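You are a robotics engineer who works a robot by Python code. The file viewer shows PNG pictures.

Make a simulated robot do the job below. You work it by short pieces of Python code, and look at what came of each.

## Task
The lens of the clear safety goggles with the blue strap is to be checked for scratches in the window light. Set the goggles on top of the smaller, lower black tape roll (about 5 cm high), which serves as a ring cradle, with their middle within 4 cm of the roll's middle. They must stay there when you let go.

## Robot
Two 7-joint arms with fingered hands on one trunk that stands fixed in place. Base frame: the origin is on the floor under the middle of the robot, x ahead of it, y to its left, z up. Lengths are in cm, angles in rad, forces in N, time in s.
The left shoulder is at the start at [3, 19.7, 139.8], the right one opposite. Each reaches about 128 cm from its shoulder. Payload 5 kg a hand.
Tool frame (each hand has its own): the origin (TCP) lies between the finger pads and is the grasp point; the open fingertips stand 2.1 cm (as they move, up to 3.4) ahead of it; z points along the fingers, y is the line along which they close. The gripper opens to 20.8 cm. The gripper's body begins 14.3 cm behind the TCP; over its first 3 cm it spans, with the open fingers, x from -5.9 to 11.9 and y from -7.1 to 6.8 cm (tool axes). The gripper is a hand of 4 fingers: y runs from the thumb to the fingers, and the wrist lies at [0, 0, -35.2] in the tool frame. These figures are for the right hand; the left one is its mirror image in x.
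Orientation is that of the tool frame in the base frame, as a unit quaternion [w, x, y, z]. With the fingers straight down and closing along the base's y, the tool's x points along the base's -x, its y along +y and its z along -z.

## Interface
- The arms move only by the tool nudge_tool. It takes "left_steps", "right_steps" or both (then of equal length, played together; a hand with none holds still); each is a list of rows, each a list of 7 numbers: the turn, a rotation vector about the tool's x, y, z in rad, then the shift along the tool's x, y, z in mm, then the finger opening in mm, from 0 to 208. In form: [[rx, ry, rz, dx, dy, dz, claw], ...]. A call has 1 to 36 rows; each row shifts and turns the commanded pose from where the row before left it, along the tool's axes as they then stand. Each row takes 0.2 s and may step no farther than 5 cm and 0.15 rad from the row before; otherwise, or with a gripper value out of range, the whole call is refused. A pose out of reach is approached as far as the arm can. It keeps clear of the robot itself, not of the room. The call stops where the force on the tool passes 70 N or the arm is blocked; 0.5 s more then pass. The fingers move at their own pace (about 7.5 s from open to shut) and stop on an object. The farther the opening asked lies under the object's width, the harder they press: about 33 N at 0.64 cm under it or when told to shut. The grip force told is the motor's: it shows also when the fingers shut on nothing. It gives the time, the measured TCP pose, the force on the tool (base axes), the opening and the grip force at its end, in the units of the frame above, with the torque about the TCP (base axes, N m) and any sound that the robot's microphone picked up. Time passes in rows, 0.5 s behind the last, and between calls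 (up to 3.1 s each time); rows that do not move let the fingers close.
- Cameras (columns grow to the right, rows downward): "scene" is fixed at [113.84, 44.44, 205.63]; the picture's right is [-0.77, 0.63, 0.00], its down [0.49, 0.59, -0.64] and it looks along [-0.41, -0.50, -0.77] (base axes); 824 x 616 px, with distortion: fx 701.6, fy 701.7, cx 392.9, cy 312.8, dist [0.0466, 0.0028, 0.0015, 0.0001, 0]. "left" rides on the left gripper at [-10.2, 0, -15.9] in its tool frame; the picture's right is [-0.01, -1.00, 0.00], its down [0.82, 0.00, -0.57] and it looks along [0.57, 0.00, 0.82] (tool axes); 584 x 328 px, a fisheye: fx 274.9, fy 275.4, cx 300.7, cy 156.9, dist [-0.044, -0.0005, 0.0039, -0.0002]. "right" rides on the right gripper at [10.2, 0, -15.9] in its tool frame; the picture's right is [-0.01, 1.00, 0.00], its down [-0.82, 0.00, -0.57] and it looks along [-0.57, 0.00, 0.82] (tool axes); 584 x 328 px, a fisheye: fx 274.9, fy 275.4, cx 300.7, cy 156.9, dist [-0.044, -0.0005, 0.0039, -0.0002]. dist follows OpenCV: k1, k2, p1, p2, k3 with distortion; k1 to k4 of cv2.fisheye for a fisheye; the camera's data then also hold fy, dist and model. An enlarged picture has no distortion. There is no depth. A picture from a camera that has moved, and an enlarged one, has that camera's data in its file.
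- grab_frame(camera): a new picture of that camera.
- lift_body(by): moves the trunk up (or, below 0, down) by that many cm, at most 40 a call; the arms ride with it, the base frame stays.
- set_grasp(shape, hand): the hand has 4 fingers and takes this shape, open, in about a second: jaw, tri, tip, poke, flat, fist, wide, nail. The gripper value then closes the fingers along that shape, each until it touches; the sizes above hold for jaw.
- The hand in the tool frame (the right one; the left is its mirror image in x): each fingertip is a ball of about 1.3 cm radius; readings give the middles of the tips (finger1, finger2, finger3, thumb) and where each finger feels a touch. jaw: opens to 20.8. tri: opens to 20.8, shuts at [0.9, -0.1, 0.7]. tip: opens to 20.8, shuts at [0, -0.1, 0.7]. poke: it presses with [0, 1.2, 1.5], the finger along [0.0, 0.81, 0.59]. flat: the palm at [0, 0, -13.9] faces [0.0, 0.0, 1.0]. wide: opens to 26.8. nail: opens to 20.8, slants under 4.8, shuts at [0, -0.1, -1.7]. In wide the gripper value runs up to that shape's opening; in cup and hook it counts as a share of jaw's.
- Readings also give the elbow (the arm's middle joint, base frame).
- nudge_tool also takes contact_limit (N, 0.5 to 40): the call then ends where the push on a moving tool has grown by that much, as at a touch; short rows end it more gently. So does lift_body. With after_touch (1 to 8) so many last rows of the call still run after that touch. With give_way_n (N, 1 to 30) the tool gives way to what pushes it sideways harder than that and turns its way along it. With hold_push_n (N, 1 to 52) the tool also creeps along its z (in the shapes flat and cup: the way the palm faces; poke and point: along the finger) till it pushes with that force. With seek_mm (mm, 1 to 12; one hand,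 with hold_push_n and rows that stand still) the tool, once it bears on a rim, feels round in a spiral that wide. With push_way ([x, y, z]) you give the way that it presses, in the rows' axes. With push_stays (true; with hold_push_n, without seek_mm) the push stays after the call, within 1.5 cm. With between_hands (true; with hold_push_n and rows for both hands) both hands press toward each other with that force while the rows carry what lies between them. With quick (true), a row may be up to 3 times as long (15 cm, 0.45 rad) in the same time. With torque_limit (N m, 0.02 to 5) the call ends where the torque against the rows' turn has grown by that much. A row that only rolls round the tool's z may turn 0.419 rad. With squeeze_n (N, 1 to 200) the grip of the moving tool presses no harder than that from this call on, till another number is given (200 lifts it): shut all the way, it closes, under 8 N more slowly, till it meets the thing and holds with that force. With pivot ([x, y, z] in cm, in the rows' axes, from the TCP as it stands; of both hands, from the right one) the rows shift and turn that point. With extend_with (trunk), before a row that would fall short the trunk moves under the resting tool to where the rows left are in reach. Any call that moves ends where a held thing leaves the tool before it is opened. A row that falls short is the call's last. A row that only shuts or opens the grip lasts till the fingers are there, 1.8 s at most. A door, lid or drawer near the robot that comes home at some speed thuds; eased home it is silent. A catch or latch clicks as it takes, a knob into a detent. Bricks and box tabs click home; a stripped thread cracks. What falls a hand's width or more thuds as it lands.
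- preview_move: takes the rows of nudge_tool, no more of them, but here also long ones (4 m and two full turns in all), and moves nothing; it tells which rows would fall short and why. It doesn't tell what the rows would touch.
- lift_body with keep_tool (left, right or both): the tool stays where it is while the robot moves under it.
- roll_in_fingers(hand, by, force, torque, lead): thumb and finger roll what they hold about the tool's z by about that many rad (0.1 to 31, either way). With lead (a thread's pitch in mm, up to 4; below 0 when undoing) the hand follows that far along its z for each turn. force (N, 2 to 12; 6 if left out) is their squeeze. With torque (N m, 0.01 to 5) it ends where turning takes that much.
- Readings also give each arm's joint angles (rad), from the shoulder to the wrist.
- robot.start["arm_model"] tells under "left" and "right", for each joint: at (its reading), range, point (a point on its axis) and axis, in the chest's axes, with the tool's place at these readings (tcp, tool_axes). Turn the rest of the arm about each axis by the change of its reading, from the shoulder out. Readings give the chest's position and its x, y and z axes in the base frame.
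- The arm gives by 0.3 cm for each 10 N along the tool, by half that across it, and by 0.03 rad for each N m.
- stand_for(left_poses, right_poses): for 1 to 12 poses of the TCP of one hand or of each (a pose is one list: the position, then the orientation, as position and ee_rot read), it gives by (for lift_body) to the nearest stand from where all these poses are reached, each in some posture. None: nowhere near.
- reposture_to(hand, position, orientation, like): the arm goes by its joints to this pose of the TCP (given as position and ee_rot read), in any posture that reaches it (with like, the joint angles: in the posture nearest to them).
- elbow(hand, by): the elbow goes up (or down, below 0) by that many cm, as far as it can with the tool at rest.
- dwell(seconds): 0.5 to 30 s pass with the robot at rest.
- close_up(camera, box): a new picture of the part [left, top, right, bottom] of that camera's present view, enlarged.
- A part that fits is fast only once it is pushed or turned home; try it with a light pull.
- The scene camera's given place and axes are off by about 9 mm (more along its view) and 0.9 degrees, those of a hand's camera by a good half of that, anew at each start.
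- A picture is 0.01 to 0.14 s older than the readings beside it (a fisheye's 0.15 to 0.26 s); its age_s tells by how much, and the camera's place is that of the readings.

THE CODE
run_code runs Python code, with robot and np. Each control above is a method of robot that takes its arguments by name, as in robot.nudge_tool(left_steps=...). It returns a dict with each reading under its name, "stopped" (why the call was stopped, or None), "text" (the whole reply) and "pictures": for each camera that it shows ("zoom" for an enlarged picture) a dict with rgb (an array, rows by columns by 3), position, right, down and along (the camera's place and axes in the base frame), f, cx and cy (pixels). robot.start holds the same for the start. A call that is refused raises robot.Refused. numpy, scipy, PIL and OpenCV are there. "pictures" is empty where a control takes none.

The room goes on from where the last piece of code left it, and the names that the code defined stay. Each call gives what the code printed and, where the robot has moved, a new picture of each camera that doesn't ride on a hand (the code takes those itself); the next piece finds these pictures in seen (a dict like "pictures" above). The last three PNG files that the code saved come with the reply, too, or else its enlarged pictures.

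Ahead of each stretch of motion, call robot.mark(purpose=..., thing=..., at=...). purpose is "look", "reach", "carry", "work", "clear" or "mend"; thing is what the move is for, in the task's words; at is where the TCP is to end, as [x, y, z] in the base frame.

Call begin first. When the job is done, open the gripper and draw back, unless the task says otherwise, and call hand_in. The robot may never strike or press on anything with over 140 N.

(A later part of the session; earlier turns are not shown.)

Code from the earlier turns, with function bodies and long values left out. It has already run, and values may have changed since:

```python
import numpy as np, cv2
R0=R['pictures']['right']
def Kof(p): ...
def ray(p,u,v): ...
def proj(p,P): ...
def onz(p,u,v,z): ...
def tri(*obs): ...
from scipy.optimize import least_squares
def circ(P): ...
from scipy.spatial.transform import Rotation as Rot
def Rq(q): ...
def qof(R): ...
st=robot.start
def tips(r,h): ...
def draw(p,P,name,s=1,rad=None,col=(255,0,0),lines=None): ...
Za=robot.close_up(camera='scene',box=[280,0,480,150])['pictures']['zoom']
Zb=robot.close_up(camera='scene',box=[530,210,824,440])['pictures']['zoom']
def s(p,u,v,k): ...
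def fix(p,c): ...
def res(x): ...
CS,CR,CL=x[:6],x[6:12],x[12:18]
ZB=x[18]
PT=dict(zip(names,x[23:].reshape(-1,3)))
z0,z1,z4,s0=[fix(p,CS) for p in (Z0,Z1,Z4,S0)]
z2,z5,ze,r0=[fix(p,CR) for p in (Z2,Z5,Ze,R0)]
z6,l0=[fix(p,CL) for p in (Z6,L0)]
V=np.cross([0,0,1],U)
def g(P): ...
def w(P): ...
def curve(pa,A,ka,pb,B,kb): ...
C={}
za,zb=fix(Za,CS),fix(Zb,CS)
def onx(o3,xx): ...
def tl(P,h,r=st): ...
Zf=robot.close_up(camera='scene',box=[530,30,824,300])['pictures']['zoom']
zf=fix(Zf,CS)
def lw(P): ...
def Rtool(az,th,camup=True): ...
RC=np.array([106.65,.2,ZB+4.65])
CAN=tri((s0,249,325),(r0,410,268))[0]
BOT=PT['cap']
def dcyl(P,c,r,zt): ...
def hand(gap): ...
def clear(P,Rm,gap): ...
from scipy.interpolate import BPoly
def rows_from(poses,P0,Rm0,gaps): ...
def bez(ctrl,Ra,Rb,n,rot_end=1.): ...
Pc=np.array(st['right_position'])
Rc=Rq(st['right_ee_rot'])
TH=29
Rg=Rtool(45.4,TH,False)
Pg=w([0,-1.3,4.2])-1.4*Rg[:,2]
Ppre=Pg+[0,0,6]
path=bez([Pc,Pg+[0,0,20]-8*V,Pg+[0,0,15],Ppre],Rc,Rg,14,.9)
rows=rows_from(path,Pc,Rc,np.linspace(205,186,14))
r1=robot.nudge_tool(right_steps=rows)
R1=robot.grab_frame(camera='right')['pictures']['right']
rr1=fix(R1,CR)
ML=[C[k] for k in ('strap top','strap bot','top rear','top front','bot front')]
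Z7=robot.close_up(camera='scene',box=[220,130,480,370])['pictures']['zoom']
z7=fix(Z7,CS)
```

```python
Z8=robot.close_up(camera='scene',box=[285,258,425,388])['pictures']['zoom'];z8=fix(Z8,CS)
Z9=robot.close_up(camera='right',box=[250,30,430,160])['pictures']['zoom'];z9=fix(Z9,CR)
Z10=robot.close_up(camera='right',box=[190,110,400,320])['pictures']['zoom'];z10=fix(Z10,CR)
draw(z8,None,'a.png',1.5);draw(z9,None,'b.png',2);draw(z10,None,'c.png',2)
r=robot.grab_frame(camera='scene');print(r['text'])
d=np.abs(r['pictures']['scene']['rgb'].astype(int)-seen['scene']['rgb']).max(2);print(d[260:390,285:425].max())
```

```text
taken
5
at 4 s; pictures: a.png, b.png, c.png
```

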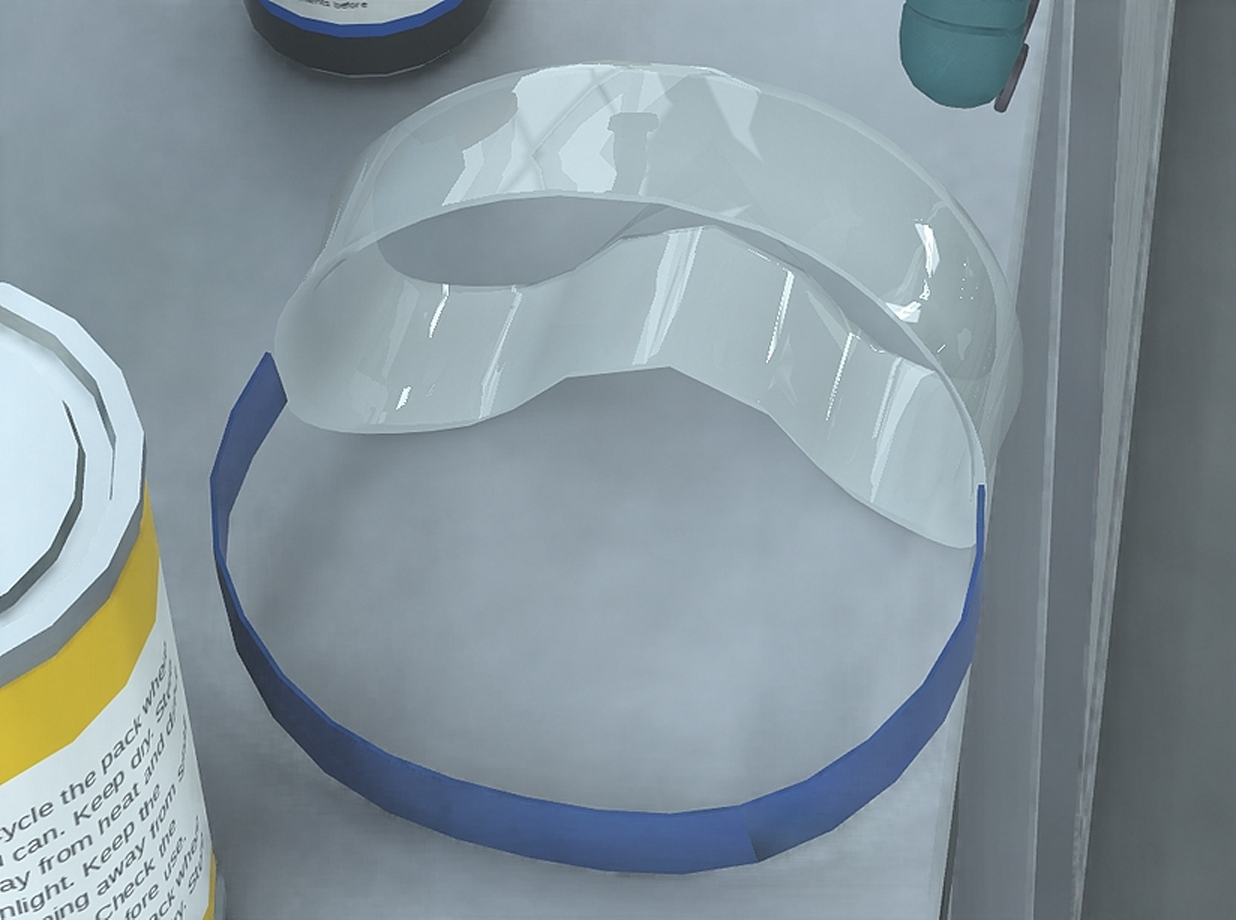

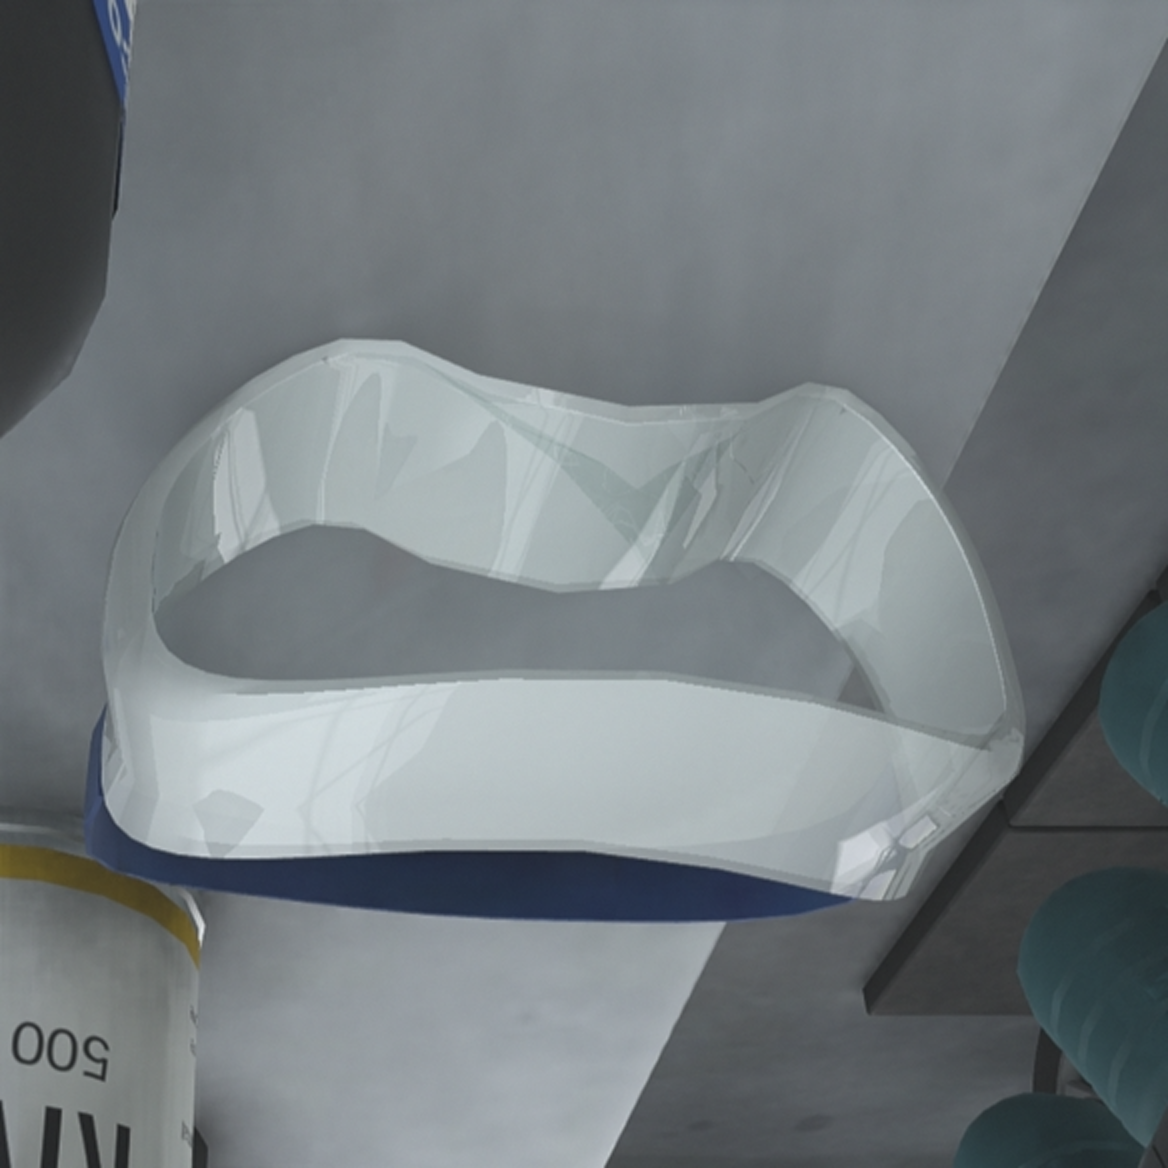

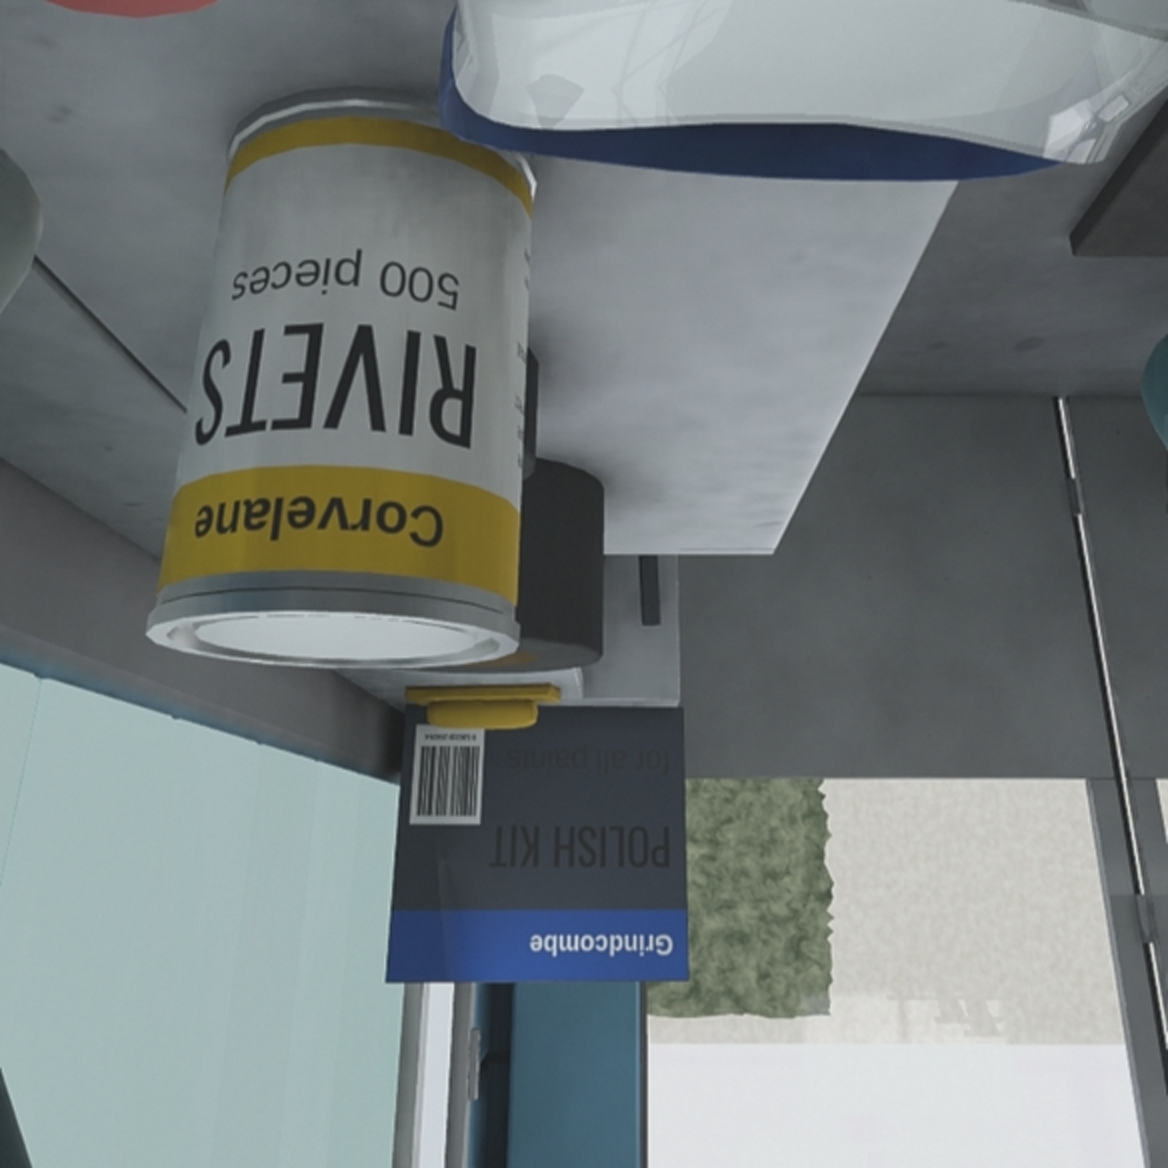

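```python
MG={k:g(C[k]) for k in C}
old=[(242,391,4.8),(948,452,4.7),(757,772,2.4),(768,831,.2),(625,375,2.2)]
new=[(268,352),(982,485),(743,805),(757,862),(669,367)]
MP=np.array([g(onz(*s(z4,a,b,1.5),ZB+h)) for a,b,h in old]);NP=np.array([onz(*s(z8,*q,1.5),ZB+o[2]) for q,o in zip(new,old)])
def pose2(x): return np.array([x[0],x[1],ZB]),Rot.from_euler('z',x[2]-90,degrees=True).as_matrix()
f=least_squares(lambda x:(MP@pose2(x)[1].T+pose2(x)[0]-NP).ravel(),[75,-10,45]);print(f.x,np.abs(f.fun).max(),MP)
GO2,GB2=pose2(f.x);AZ2=f.x[2]
def w2(P): return np.array(P)@GB2.T+GO2
def g2(P): return (np.array(P)-GO2)@GB2
ML=[w2(MG[k]) for k in ('strap top','strap bot','top rear','top front','bot front')]
draw(z9,w2(MP),'a.png',2,lines=ML);draw(z8,w2(MP),'b.png',1.5,lines=ML)
br=curve(z8,[(275,360),(287,403),(310,423),(340,431),(385,433),(435,428),(478,421),(515,408),(565,378),(669,367),(768,413),(800,450),(835,483),(870,504),(910,529),(950,546)],1.5,z9,[(155,615),(170,593),(200,578),(235,553),(275,535),(315,522),(365,529),(425,560),(495,577),(560,591),(665,584),(720,560),(752,560),(795,590),(845,645),(885,712)],2)
bf=curve(z8,[(380,245),(395,270),(420,283),(450,286),(520,285),(575,268),(618,238),(712,225),(795,268),(850,333),(895,352),(935,372)],1.5,z9,[(105,580),(125,510),(165,450),(220,400),(280,360),(340,338),(400,340),(480,375),(630,405),(757,401),(808,382),(850,393),(905,445),(960,520),(1000,610)],2)
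print(g2(br).round(1).tolist());print(g2(bf).round(1).tolist())
```

```text
[75.875 -9.506 38.344] 0.05750451601825546 [[ 7.687 -0.003  4.8  ]
 [-7.714  0.08   4.7  ]
 [-4.436  7.353  2.4  ]
 [-4.592  7.239  0.2  ]
 [-0.036 -3.621  2.2  ]]
[[6.8, -1.3, 0.9], [5.9, -1.7, 0.5], [5.0, -2.3, 0.2], [4.1, -2.8, 0.2], [3.4, -3.1, 0.5], [2.3, -3.4, 1.4], [-0.0, -3.7, 2.1], [-2.3, -3.4, 1.5], [-3.1, -3.1, 0.8], [-3.9, -2.8, 0.2], [-4.8, -2.4, 0.2], [-5.8, -1.8, 0.4], [-6.9, -1.1, 0.9]]
[[7.1, -5.7, 2.1], [6.8, -5.6, 1.4], [6.3, -5.8, 0.9], [5.7, -6.1, 0.5], [4.3, -6.8, 0.1], [3.1, -7.2, 0.6], [2.2, -7.6, 1.5], [0.0, -7.9, 2.1], [-1.9, -7.6, 1.5], [-3.3, -6.9, 0.4], [-4.4, -6.8, 0.2], [-5.4, -6.2, 0.4]]
at 4 s; pictures: a.png, b.png
```

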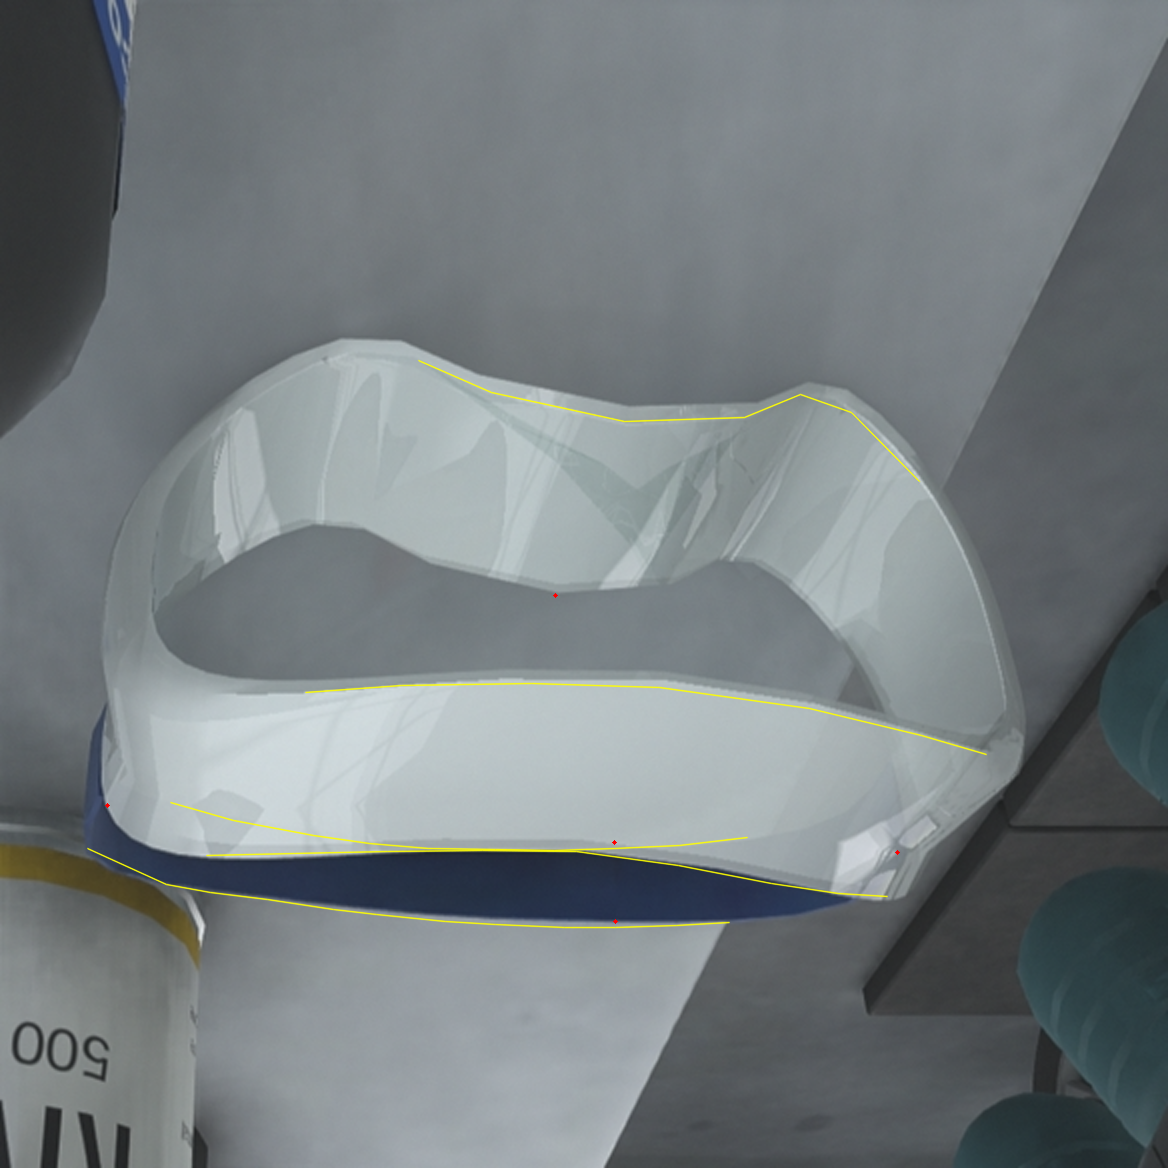

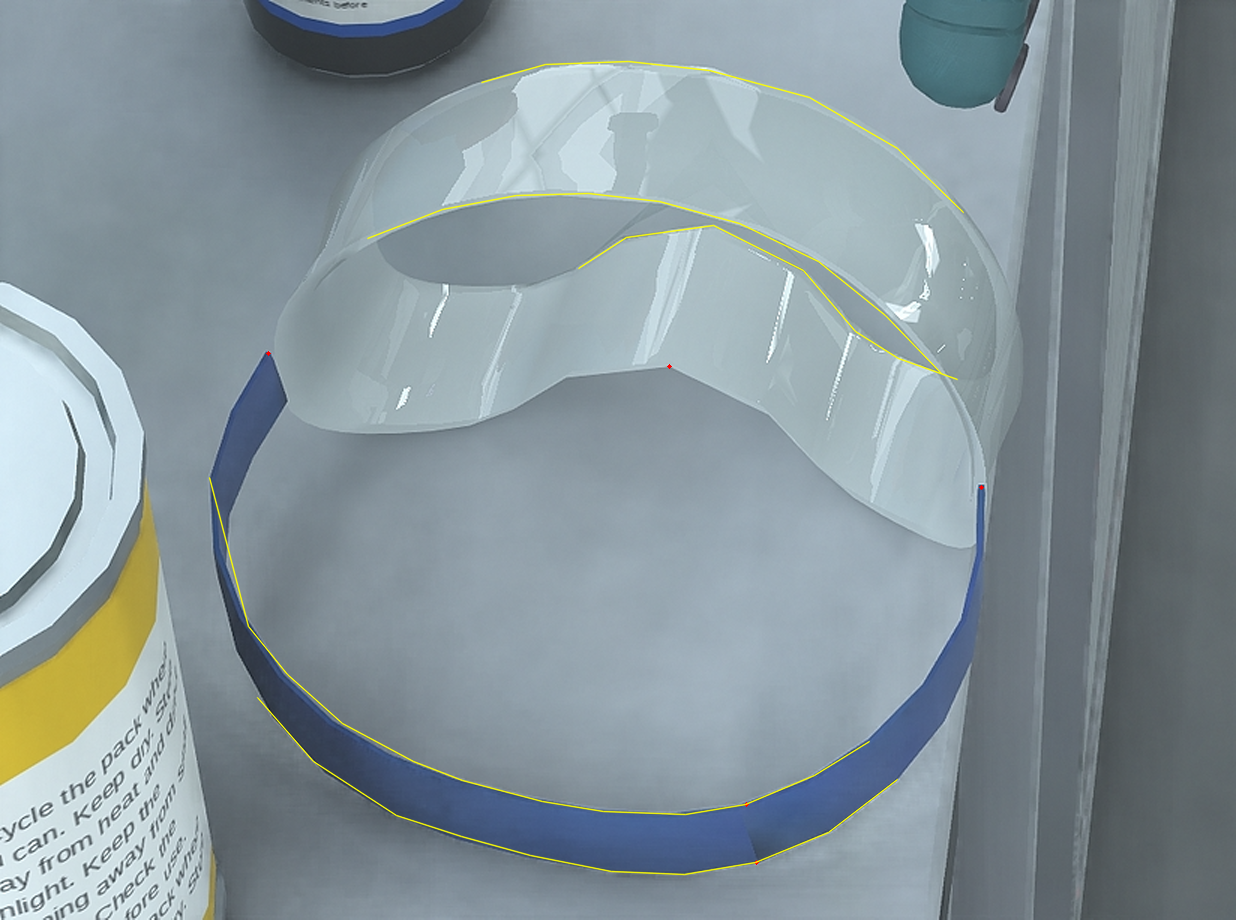

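```python
print(R1['position']-Rg@[10.2,0,-15.9], R0['position']-Rc@[10.2,0,-15.9],Pc)
print(robot.preview_move(right_steps=[[0,0,0,0,0,0,186]])['text']);print(tips(r1,'right'));print(Ppre+np.array(r1['right_fingertips'])@Rg.T)
P1=np.array(r1['right_position']);Rm1=Rq(r1['right_ee_rot'])
Rg2=Rtool(AZ2,TH,False);Pg2=w2([0,-1.4,4.2])-Rg2@[0,-.15,.8]
path=bez([P1,Pg2+[0,0,6],Pg2+[0,0,5],Pg2],Rm1,Rg2,9,.7)
for P,Rm in path: print(g2(P+np.array(r1['right_fingertips'])@Rm.T).round(1).tolist(),min(clear(P,Rm,18.6).values()))
rows=rows_from(path,P1,Rm1,[186]*9)
print(robot.preview_move(right_steps=rows)['text']);print(Pg2+np.array(r1['right_fingertips'])@Rg2.T)
```

```text
[ 73.347 -17.299 131.939] [ 56.948 -31.9   146.59 ] [ 56.91 -31.85 146.85]
every row is in reach
right fingertips at the last pose, as now bent (base frame): [[63.9, -11.8, 129.2], [66.2, -9.5, 131.0], [68.5, -7.2, 132.8], [81.3, -24.7, 131.3]]
[[ 63.802 -11.866 129.411]
 [ 66.096  -9.69  131.258]
 [ 68.356  -7.278 133.014]
 [ 81.206 -24.789 131.393]]
[[ 63.984 -11.669 128.985]
 [ 66.268  -9.48  130.829]
 [ 68.518  -7.057 132.581]
 [ 81.421 -24.535 131.036]]
[[-5.9, -10.6, 9.2], [-6.2, -7.5, 11.0], [-6.6, -4.2, 12.8], [15.1, -5.1, 11.2]] 5.4
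[[-6.6, -9.7, 9.0], [-6.8, -6.6, 10.9], [-7.3, -3.3, 12.6], [14.4, -4.5, 11.0]] 5.5
[[-7.7, -8.4, 8.7], [-7.9, -5.2, 10.6], [-8.2, -1.9, 12.3], [13.4, -3.7, 10.7]] 5.8
[[-9.0, -6.8, 8.2], [-9.1, -3.6, 10.0], [-9.4, -0.3, 11.8], [12.2, -2.6, 10.2]] 6.2
[[-10.2, -5.3, 7.0], [-10.2, -2.1, 8.8], [-10.3, 1.2, 10.6], [11.2, -1.8, 9.0]] 6.0
[[-10.6, -4.7, 5.2], [-10.5, -1.5, 7.0], [-10.6, 1.8, 8.8], [10.8, -1.6, 7.2]] 4.5
[[-10.7, -4.6, 3.6], [-10.6, -1.4, 5.5], [-10.7, 1.9, 7.2], [10.8, -1.5, 5.7]] 3.2
[[-10.7, -4.6, 2.6], [-10.6, -1.4, 4.5], [-10.7, 1.9, 6.2], [10.8, -1.5, 4.7]] 2.5
[[-10.7, -4.6, 2.3], [-10.6, -1.4, 4.1], [-10.7, 1.9, 5.9], [10.8, -1.5, 4.3]] 2.3
every row is in reach
right fingertips at the last pose, as now bent (base frame): [[65.8, -4.0, 122.2], [68.3, -1.9, 124.0], [70.9, 0.1, 125.8], [81.5, -18.8, 124.4]]
[[ 65.635  -3.975 122.46 ]
 [ 68.172  -2.083 124.304]
 [ 70.702   0.045 126.056]
 [ 81.36  -18.886 124.511]]
at 4 s; pictures: scene
```

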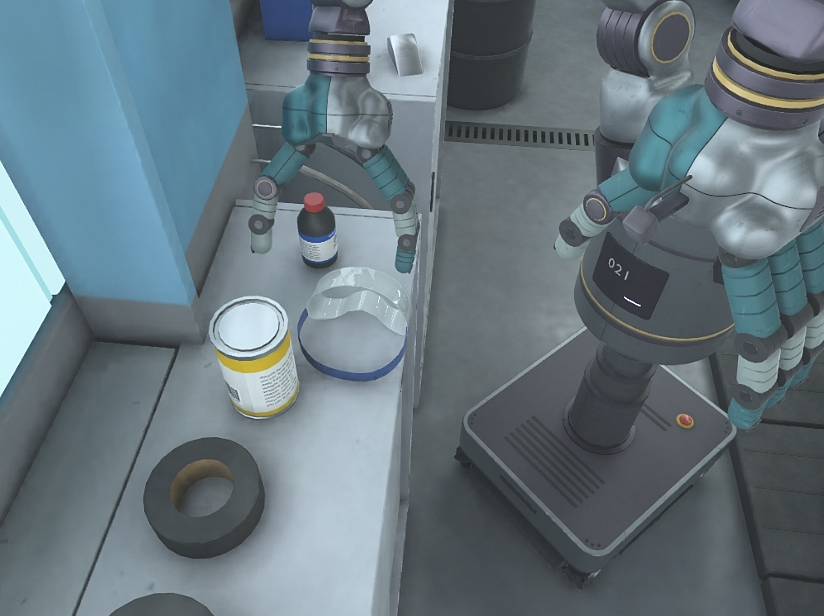

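```python
P1c=P1+[.08,.08,-.15]
path=bez([P1c,Pg2+[0,0,6.5],Pg2+[0,0,5.5],Pg2],Rg,Rg2,8,.7)
rows=rows_from(path,P1c,Rg,[186]*5+[183,180,177])
robot.mark(purpose='reach',thing='clear safety goggles with the blue strap',at=Pg2.tolist())
r2=robot.nudge_tool(right_steps=rows)
def show(r): print('\n'.join(l for l in r['text'].split('\n') if not l.startswith('left')),'\nstopped:',r['stopped'])
show(r2);print(Pg2)
rr=fix(robot.grab_frame(camera='right')['pictures']['right'],CR)
draw(rr,tips(r2,'right'),'a.png',2,lines=ML)
z=fix(robot.close_up(camera='scene',box=[250,210,460,400])['pictures']['zoom'],CS)
draw(z,tips(r2,'right'),'b.png',1.5,1.3,lines=ML);print(g2(tips(r2,'right')))
```

```text
t: 6.1
right_position: [74.37, -10.49, 125.09]
right_ee_rot: [0.239, -0.318, 0.914, 0.084]
right_contact_force: [0.3, 0.2, 0.0]
right_moment: [0.02, 0.01, 0.01]
right_finger_gap: 17.63
right_finger_force: 0.1
right_shape: jaw
right_fingertips: [[3.68, 10.03, 0.9], [0.02, 10.05, 0.88], [-3.67, 10.01, 0.91], [-0.02, -9.87, 0.61]]
right_joint angles: [0.066, 0.391, 0.169, 1.93, -0.251, 0.442, -2.026]
right_elbow: [25.05, -35.06, 179.81]
right joints allow a turn about the tool's z of: [6.109, -1.745]
trunk travel left (down, up): [-25.1, 23.9]
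chest position: [0.52, 0.07, 139.73]
chest axes: [[1.0, 0.0001, -0.0036], [-0.0001, 1.0, -0.0002], [0.0036, 0.0002, 1.0]] 
stopped: None
[ 74.379 -10.497 125.082]
[[-10.193  -4.566   2.336]
 [-10.213  -1.385   4.147]
 [-10.173   1.846   5.928]
 [  9.708  -1.466   4.371]]
at 6 s; pictures: scene, a.png, b.png
```

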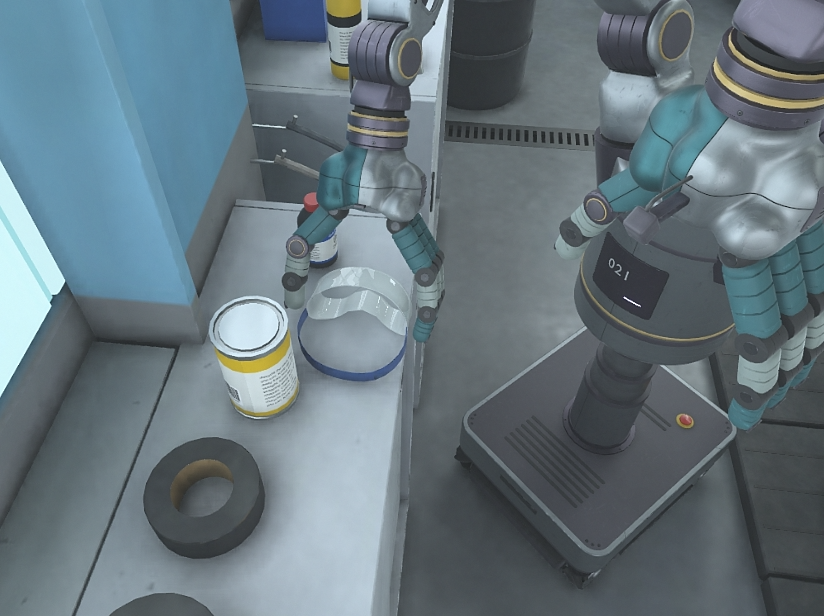

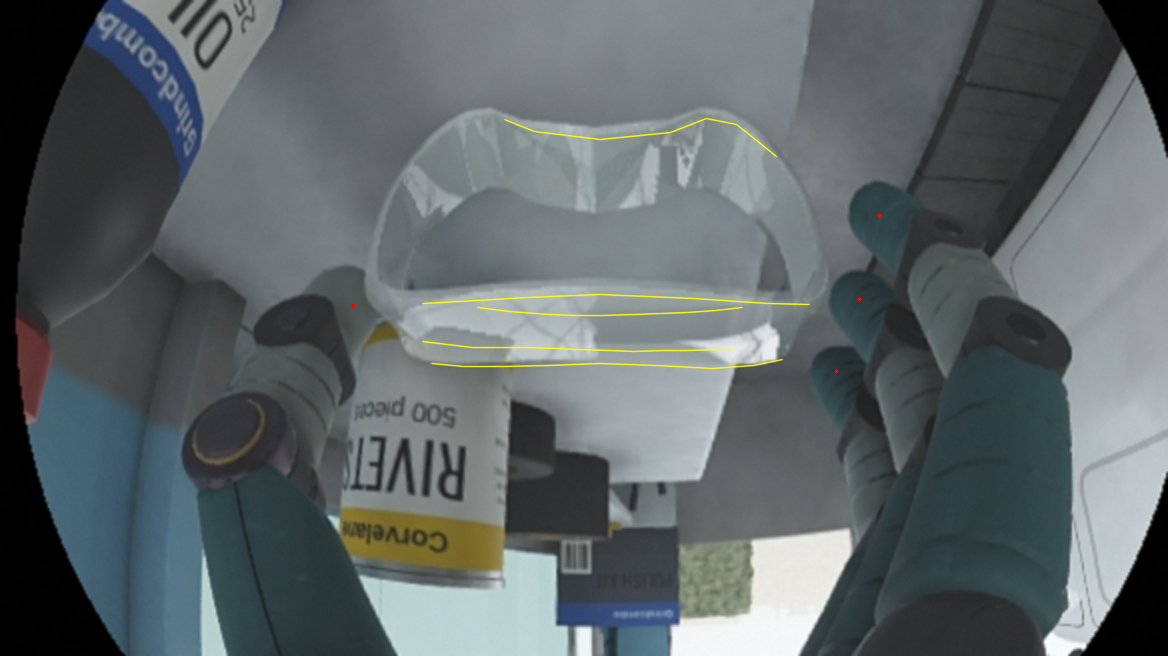

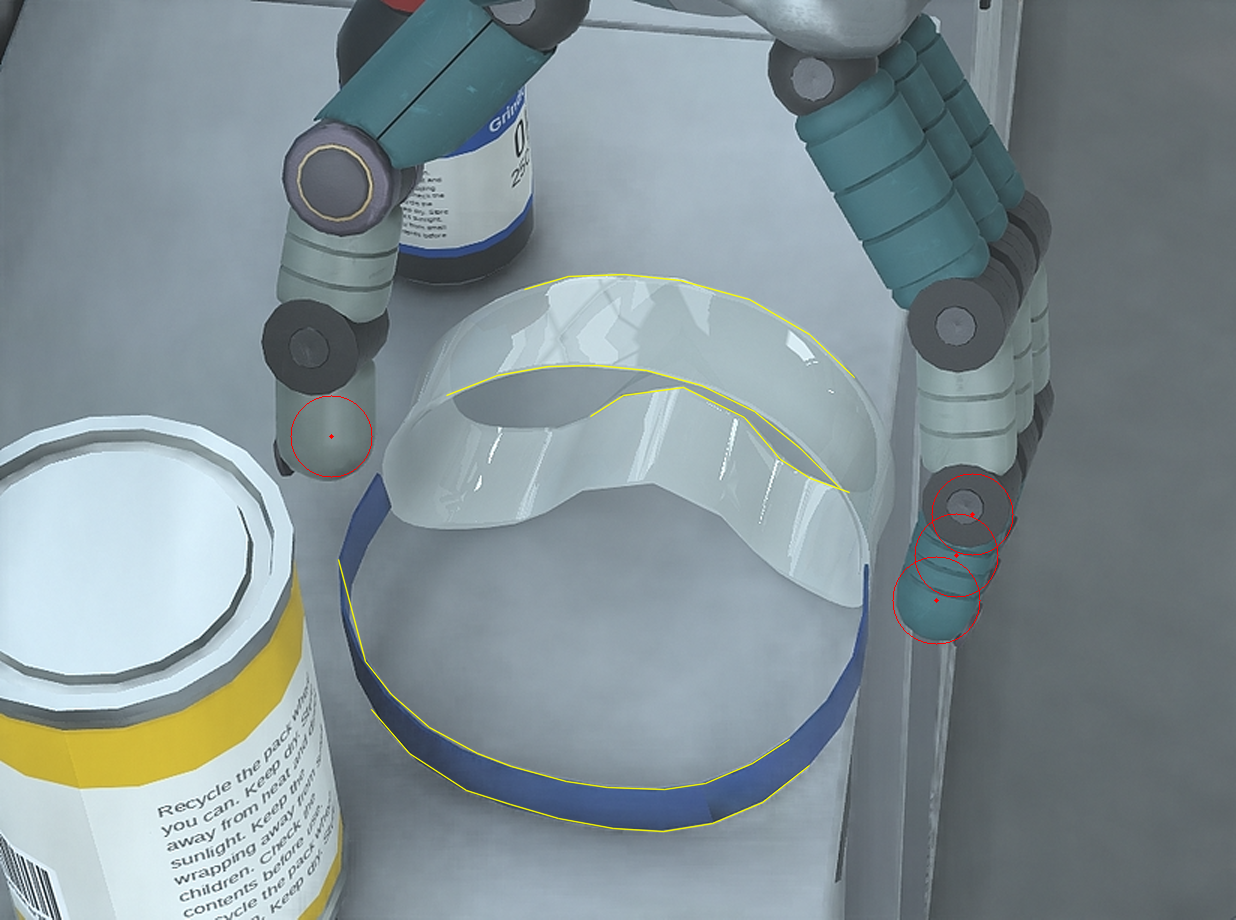

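```python
r3=robot.nudge_tool(right_steps=[[0,0,0,0,0,0,146]]*3,squeeze_n=12)
show(r3)
rr=fix(robot.grab_frame(camera='right')['pictures']['right'],CR);RG=rr
draw(rr,tips(r3,'right'),'a.png',2,lines=ML)
z=fix(robot.close_up(camera='scene',box=[250,210,460,400])['pictures']['zoom'],CS)
draw(z,tips(r3,'right'),'b.png',1.5,1.3,lines=ML);print(g2(tips(r3,'right')))
```

```text
t: 8.4
right_position: [74.38, -10.49, 125.08]
right_ee_rot: [0.239, -0.318, 0.914, 0.084]
right_contact_force: [0.2, -0.4, 0.3]
right_mean force: [0.11, -0.1, 0.01]
right_moment: [0.0, 0.0, 0.05]
right_finger_gap: 14.58
right_finger_force: 5.2
right_shape: jaw
right_fingertips: [[3.7, 8.83, 0.74], [0.0, 9.02, 0.85], [-3.68, 8.08, 0.88], [0.08, -8.83, 0.58]]
right_touch: [[3.3, 7.77, 0.93], [0.08, 7.89, 0.9], -, [0.01, -7.49, 0.82]]
right_joint angles: [0.065, 0.391, 0.169, 1.93, -0.251, 0.443, -2.026]
right_elbow: [25.15, -34.84, 179.73]
right joints allow a turn about the tool's z of: [6.109, -1.745]
trunk travel left (down, up): [-25.1, 23.9]
chest position: [0.52, 0.06, 139.73]
chest axes: [[1.0, 0.0, -0.0037], [0.0, 1.0, -0.0002], [0.0037, 0.0002, 1.0]] 
stopped: None
[[-8.987 -4.653  2.454]
 [-9.177 -1.374  4.171]
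 [-8.236  1.85   5.946]
 [ 8.674 -1.561  4.339]]
at 8 s; pictures: scene, a.png, b.png
```

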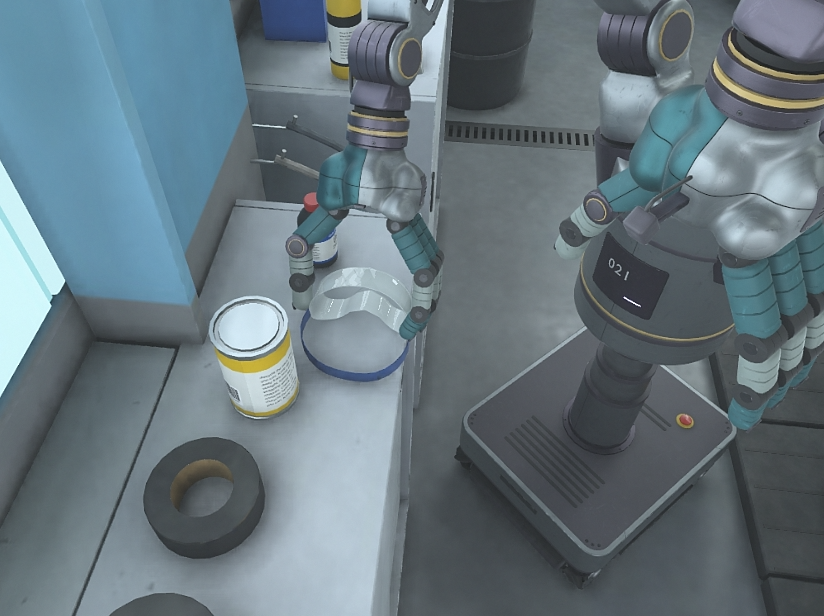

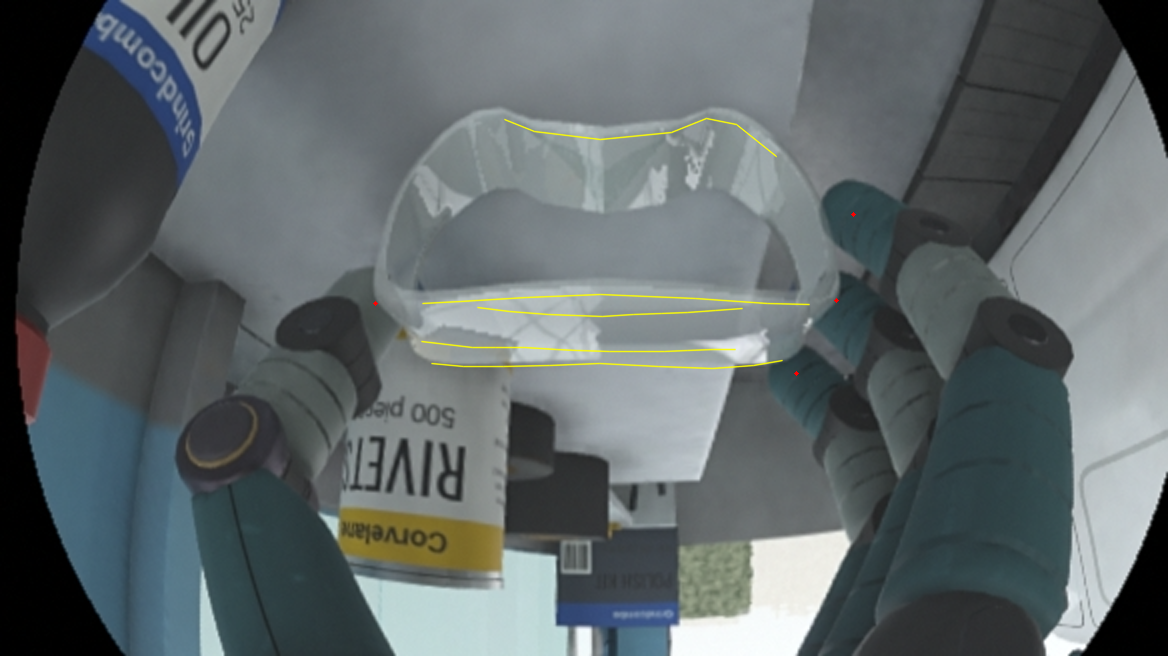

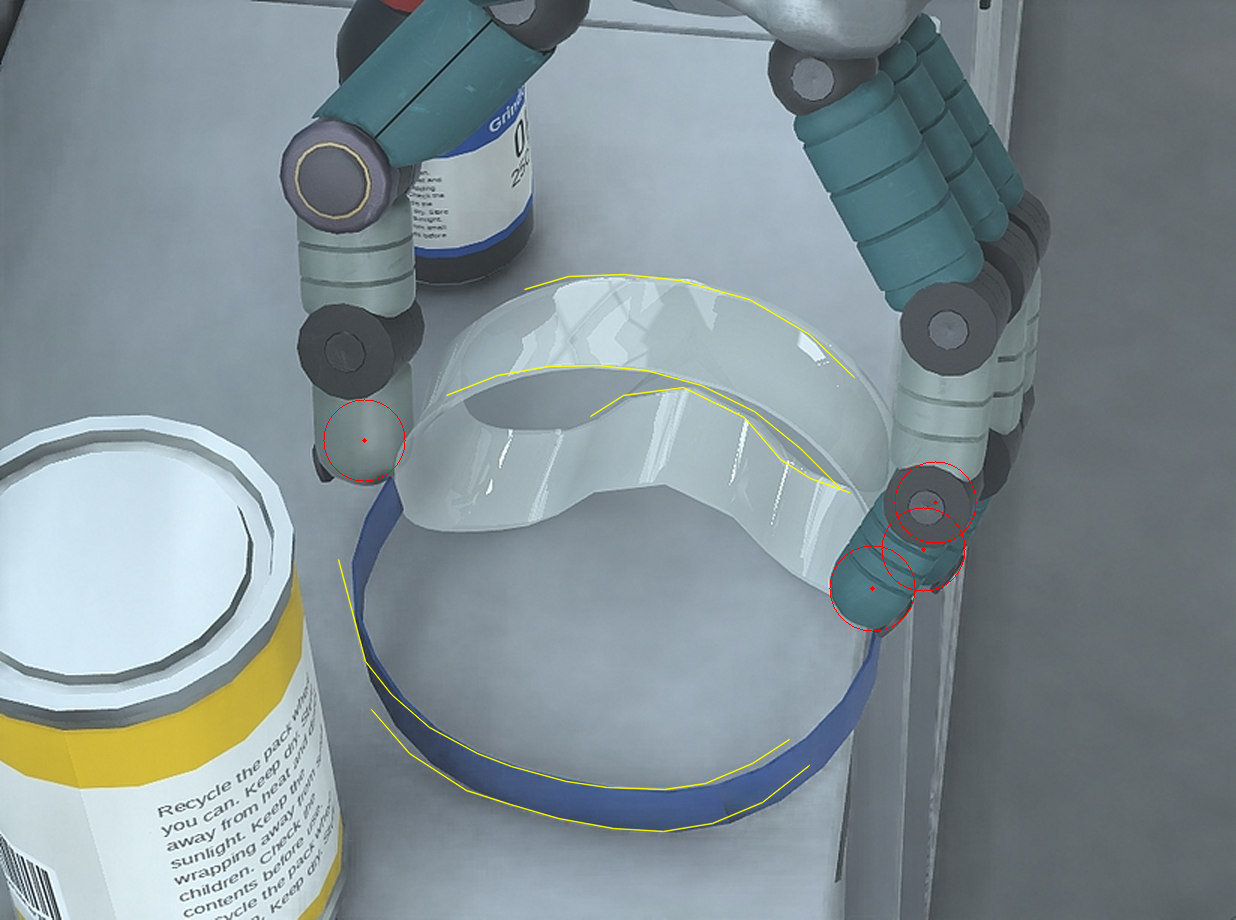

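```python
robot.mark(purpose='carry',thing='clear safety goggles with the blue strap',at=(Pg2+[0,0,19]).tolist())
r4=robot.lift_body(by=19);show(r4)
P4=np.array(r4['right_position']);Rm4=Rq(r4['right_ee_rot'])
MT=[(m-.35*GB2[:,0]-Pg2)@Rg2 for m in ML]
rr=fix(robot.grab_frame(camera='right')['pictures']['right'],CR)
draw(rr,RC,'a.png',2,lines=[P4+m@Rm4.T for m in MT])
z=fix(robot.close_up(camera='scene',box=[230,100,470,330])['pictures']['zoom'],CS);z11=z
draw(z,tips(r4,'right'),'b.png',1.5,1.3,lines=[P4+m@Rm4.T for m in MT])
```

```text
t: 11.2
right_position: [74.31, -10.38, 143.99]
right_ee_rot: [0.236, -0.318, 0.915, 0.081]
right_contact_force: [-0.7, -0.3, -1.0]
right_moment: [-0.02, 0.03, -0.02]
right_finger_gap: 14.74
right_finger_force: 5.2
right_shape: jaw
right_fingertips: [[3.7, 8.83, 0.74], [0.01, 8.94, 0.85], [-3.71, 8.23, 0.91], [0.07, -8.99, 0.63]]
right_touch: [[3.41, 7.74, 1.03], [-0.02, 7.76, 0.86], -, [0.1, -7.67, 0.97]]
right_joint angles: [0.051, 0.393, 0.154, 1.927, -0.251, 0.449, -2.025]
right_elbow: [25.21, -34.54, 198.66]
trunk travel left (down, up): [-44.1, 4.9]
chest position: [0.72, 0.01, 158.69]
chest axes: [[1.0, 0.0, -0.004], [0.0, 1.0, -0.0001], [0.004, 0.0001, 1.0]] 
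stopped: None
at 11 s; pictures: scene, a.png, b.png
```

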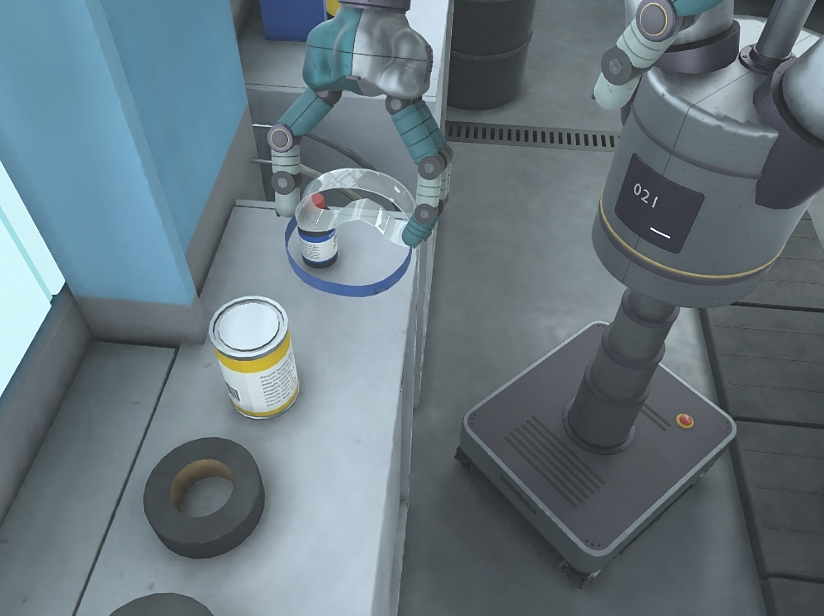

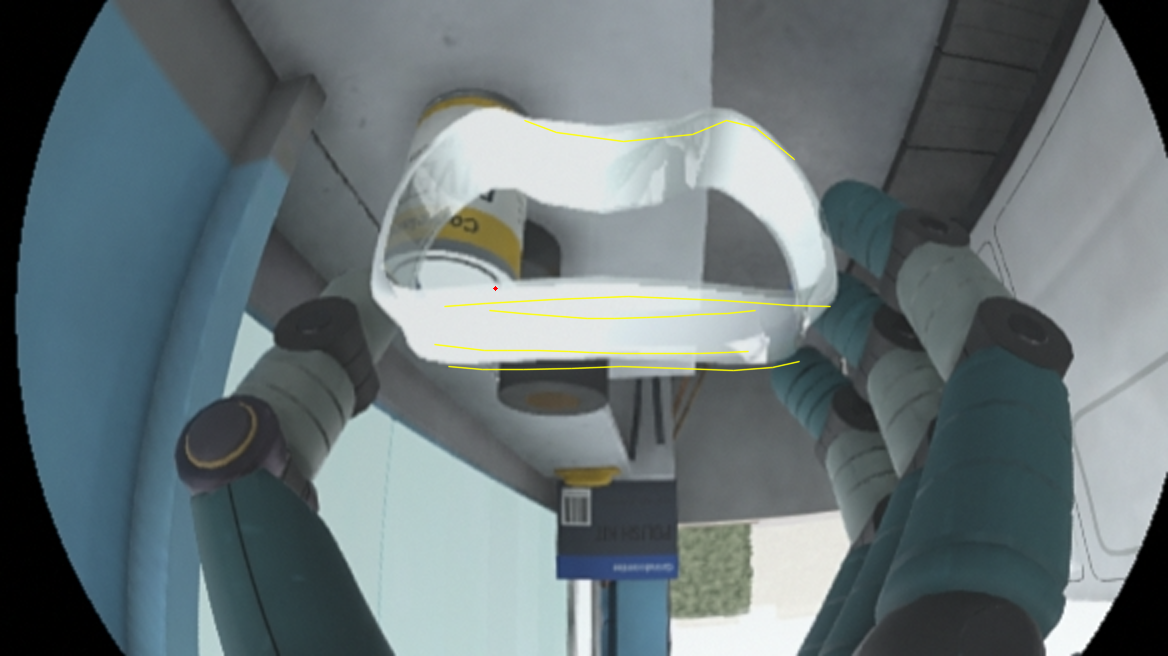

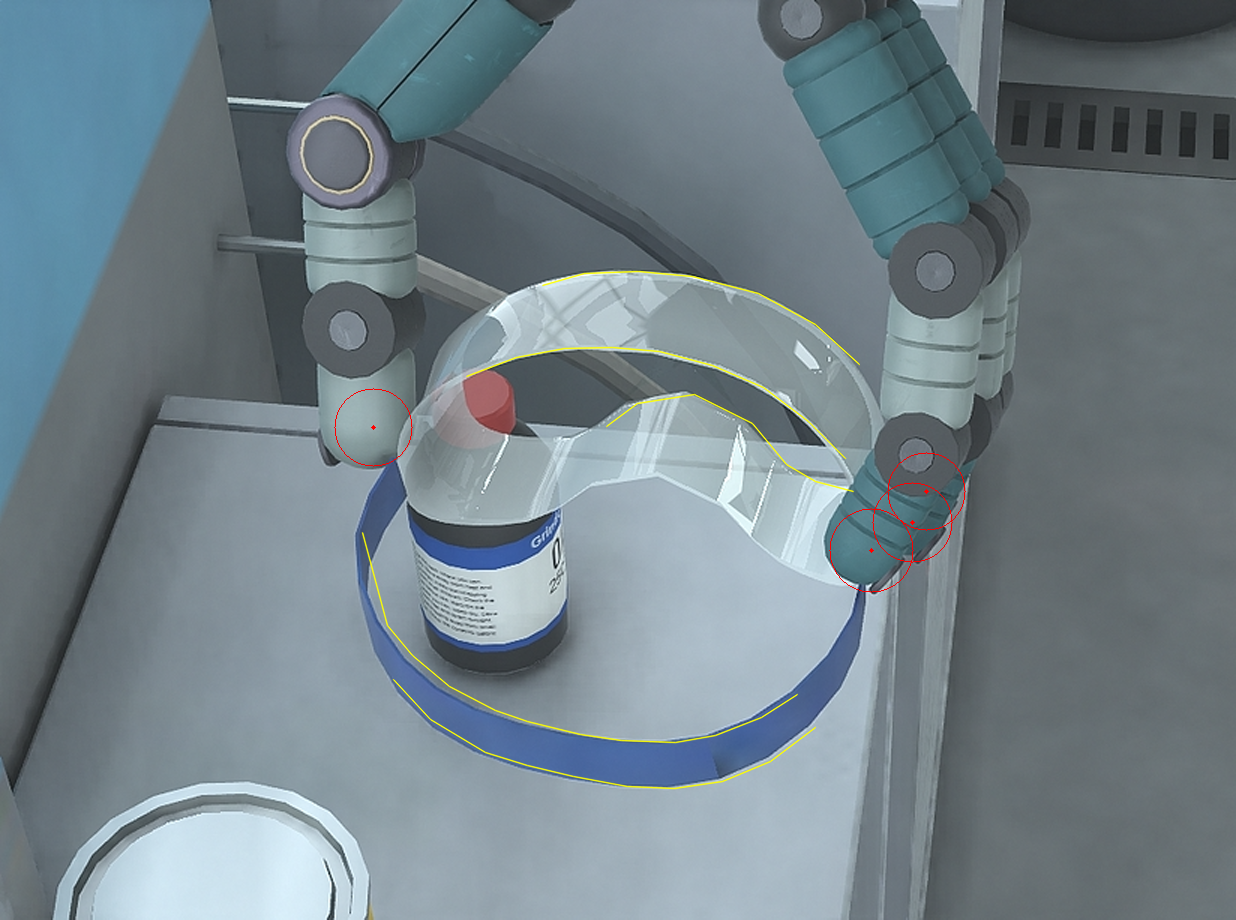

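```python
for r in (st,r1,r2,r3,r4): print(r['left_moment'],r['left_contact_force'],r['right_moment'],r['right_contact_force'])
rd=robot.dwell(seconds=2);print(rd['text'])
MG['bot rear']=g2(br);MG['bot front2']=g2(bf)
GT_o=(GO2-.15*GB2[:,0]-Pg2)@Rg2;GT_R=Rg2.T@GB2   # goggles frame in tool
AZP=18;Rp=Rtool(AZP,TH,False)
Pp=RC-Rp@(GT_o+GT_R@[0,1.4,0]);Ph=Pp+[0,0,1.5];print(Pp)
P4c=Pg2+[0,0,19]
path=bez([P4c,P4c+[14,6,0],Ph+[-1,1,13],Ph+[0,0,12],Ph],Rg2,Rp,18,.8)
GP=np.vstack(list(MG.values()))@GT_R.T+GT_o
for P,Rm in path: print(P.round(1),min(clear(P,Rm,15).values()),dcyl(P+GP@Rm.T,CAN,5.1,CAN[2]).min().round(1))
rows=rows_from(path,P4c,Rg2,[146]*18)
print(robot.preview_move(right_steps=rows+rows_from([(Pp-[0,0,.5],Rp)],Ph,Rp,[146]))['text'])
```

```text
[-0.03, 0.0, 0.02] [0.5, 0.1, 0.0] [0.01, 0.01, -0.02] [-0.3, -1.6, 0.2]
[-0.03, -0.01, 0.02] [-0.3, -0.3, -0.1] [0.02, -0.01, 0.01] [-0.5, -0.3, 0.3]
[-0.01, 0.01, 0.02] [-0.1, 0.1, 0.0] [0.02, 0.01, 0.01] [0.3, 0.2, 0.0]
[0.01, 0.01, 0.01] [-0.1, 0.3, -0.4] [0.0, 0.0, 0.05] [0.2, -0.4, 0.3]
[-0.01, -0.05, 0.01] [-0.9, -0.4, 0.7] [-0.02, 0.03, -0.02] [-0.7, -0.3, -1.0]
t: 13.2
left_position: [63.86, 27.0, 170.71]
left_ee_rot: [0.0, -0.002, 1.0, -0.001]
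left_contact_force: [-0.1, 0.6, -0.7]
left_mean force: [-0.12, 0.07, -0.05]
left_moment: [0.0, -0.05, 0.02]
left_finger_gap: 20.76
left_finger_force: 0.0
left_shape: jaw
left_fingertips: [[-3.72, 11.69, 0.84], [0.01, 11.7, 0.75], [3.7, 11.65, 0.75], [0.03, -12.01, 0.61]]
left_joint angles: [-0.185, 0.262, -0.037, 1.365, -0.337, 1.569, 1.73]
left_elbow: [19.2, 32.56, 202.45]
right_position: [74.32, -10.48, 144.05]
right_ee_rot: [0.236, -0.318, 0.915, 0.081]
right_contact_force: [-0.3, -0.5, -1.3]
right_mean force: [-0.17, -0.1, -0.65]
right_moment: [0.02, -0.05, 0.0]
right_finger_gap: 14.6
right_finger_force: 6.0
right_shape: jaw
right_fingertips: [[3.7, 8.83, 0.74], [0.01, 8.94, 0.85], [-3.75, 8.15, 0.9], [0.01, -8.83, 0.6]]
right_touch: [[3.21, 7.86, 1.0], [-0.04, 7.94, 0.81], -, [0.11, -7.58, 0.83]]
right_joint angles: [0.051, 0.393, 0.154, 1.927, -0.251, 0.449, -2.025]
right_elbow: [25.25, -34.63, 198.6]
trunk travel left (down, up): [-44.1, 4.9]
chest position: [0.67, 0.02, 158.71]
chest axes: [[1.0, 0.0, -0.0037], [0.0, 1.0, -0.0002], [0.0037, 0.0002, 1.0]]
[103.618  -0.785 129.732]
[ 74.7 -10.4 144.1] 9.3 5.1
[ 75.5 -10.  144.1] 8.8 4.8
[ 76.8  -9.5 144.1] 7.9 4.5
[ 78.7  -8.7 144.1] 7.0 4.4
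[ 81.   -7.8 144.1] 6.2 4.3
[ 83.6  -6.8 144.1] 5.9 4.4
[ 86.5  -5.6 144. ] 5.9 4.2
[ 89.7  -4.5 144. ] 5.8 4.1
[ 93.   -3.4 143.8] 5.6 3.9
[ 96.2  -2.4 143.4] 6.0 3.6
[ 99.3  -1.5 142.6] 6.9 2.7
[101.9  -0.9 140.8] 7.7 2.5
[103.1  -0.7 138.3] 7.5 3.3
[103.5  -0.7 135.9] 6.7 3.6
[103.6  -0.8 133.9] 5.7 3.6
[103.6  -0.8 132.4] 4.9 3.7
[103.6  -0.8 131.5] 4.1 3.7
[103.6  -0.8 131.2] 3.8 3.7
every row is in reach
right fingertips at the last pose, as now bent (base frame): [[98.2, 6.7, 126.8], [101.2, 7.8, 128.6], [104.6, 8.0, 130.3], [106.6, -9.1, 128.8]]
at 13 s; pictures: scene
```

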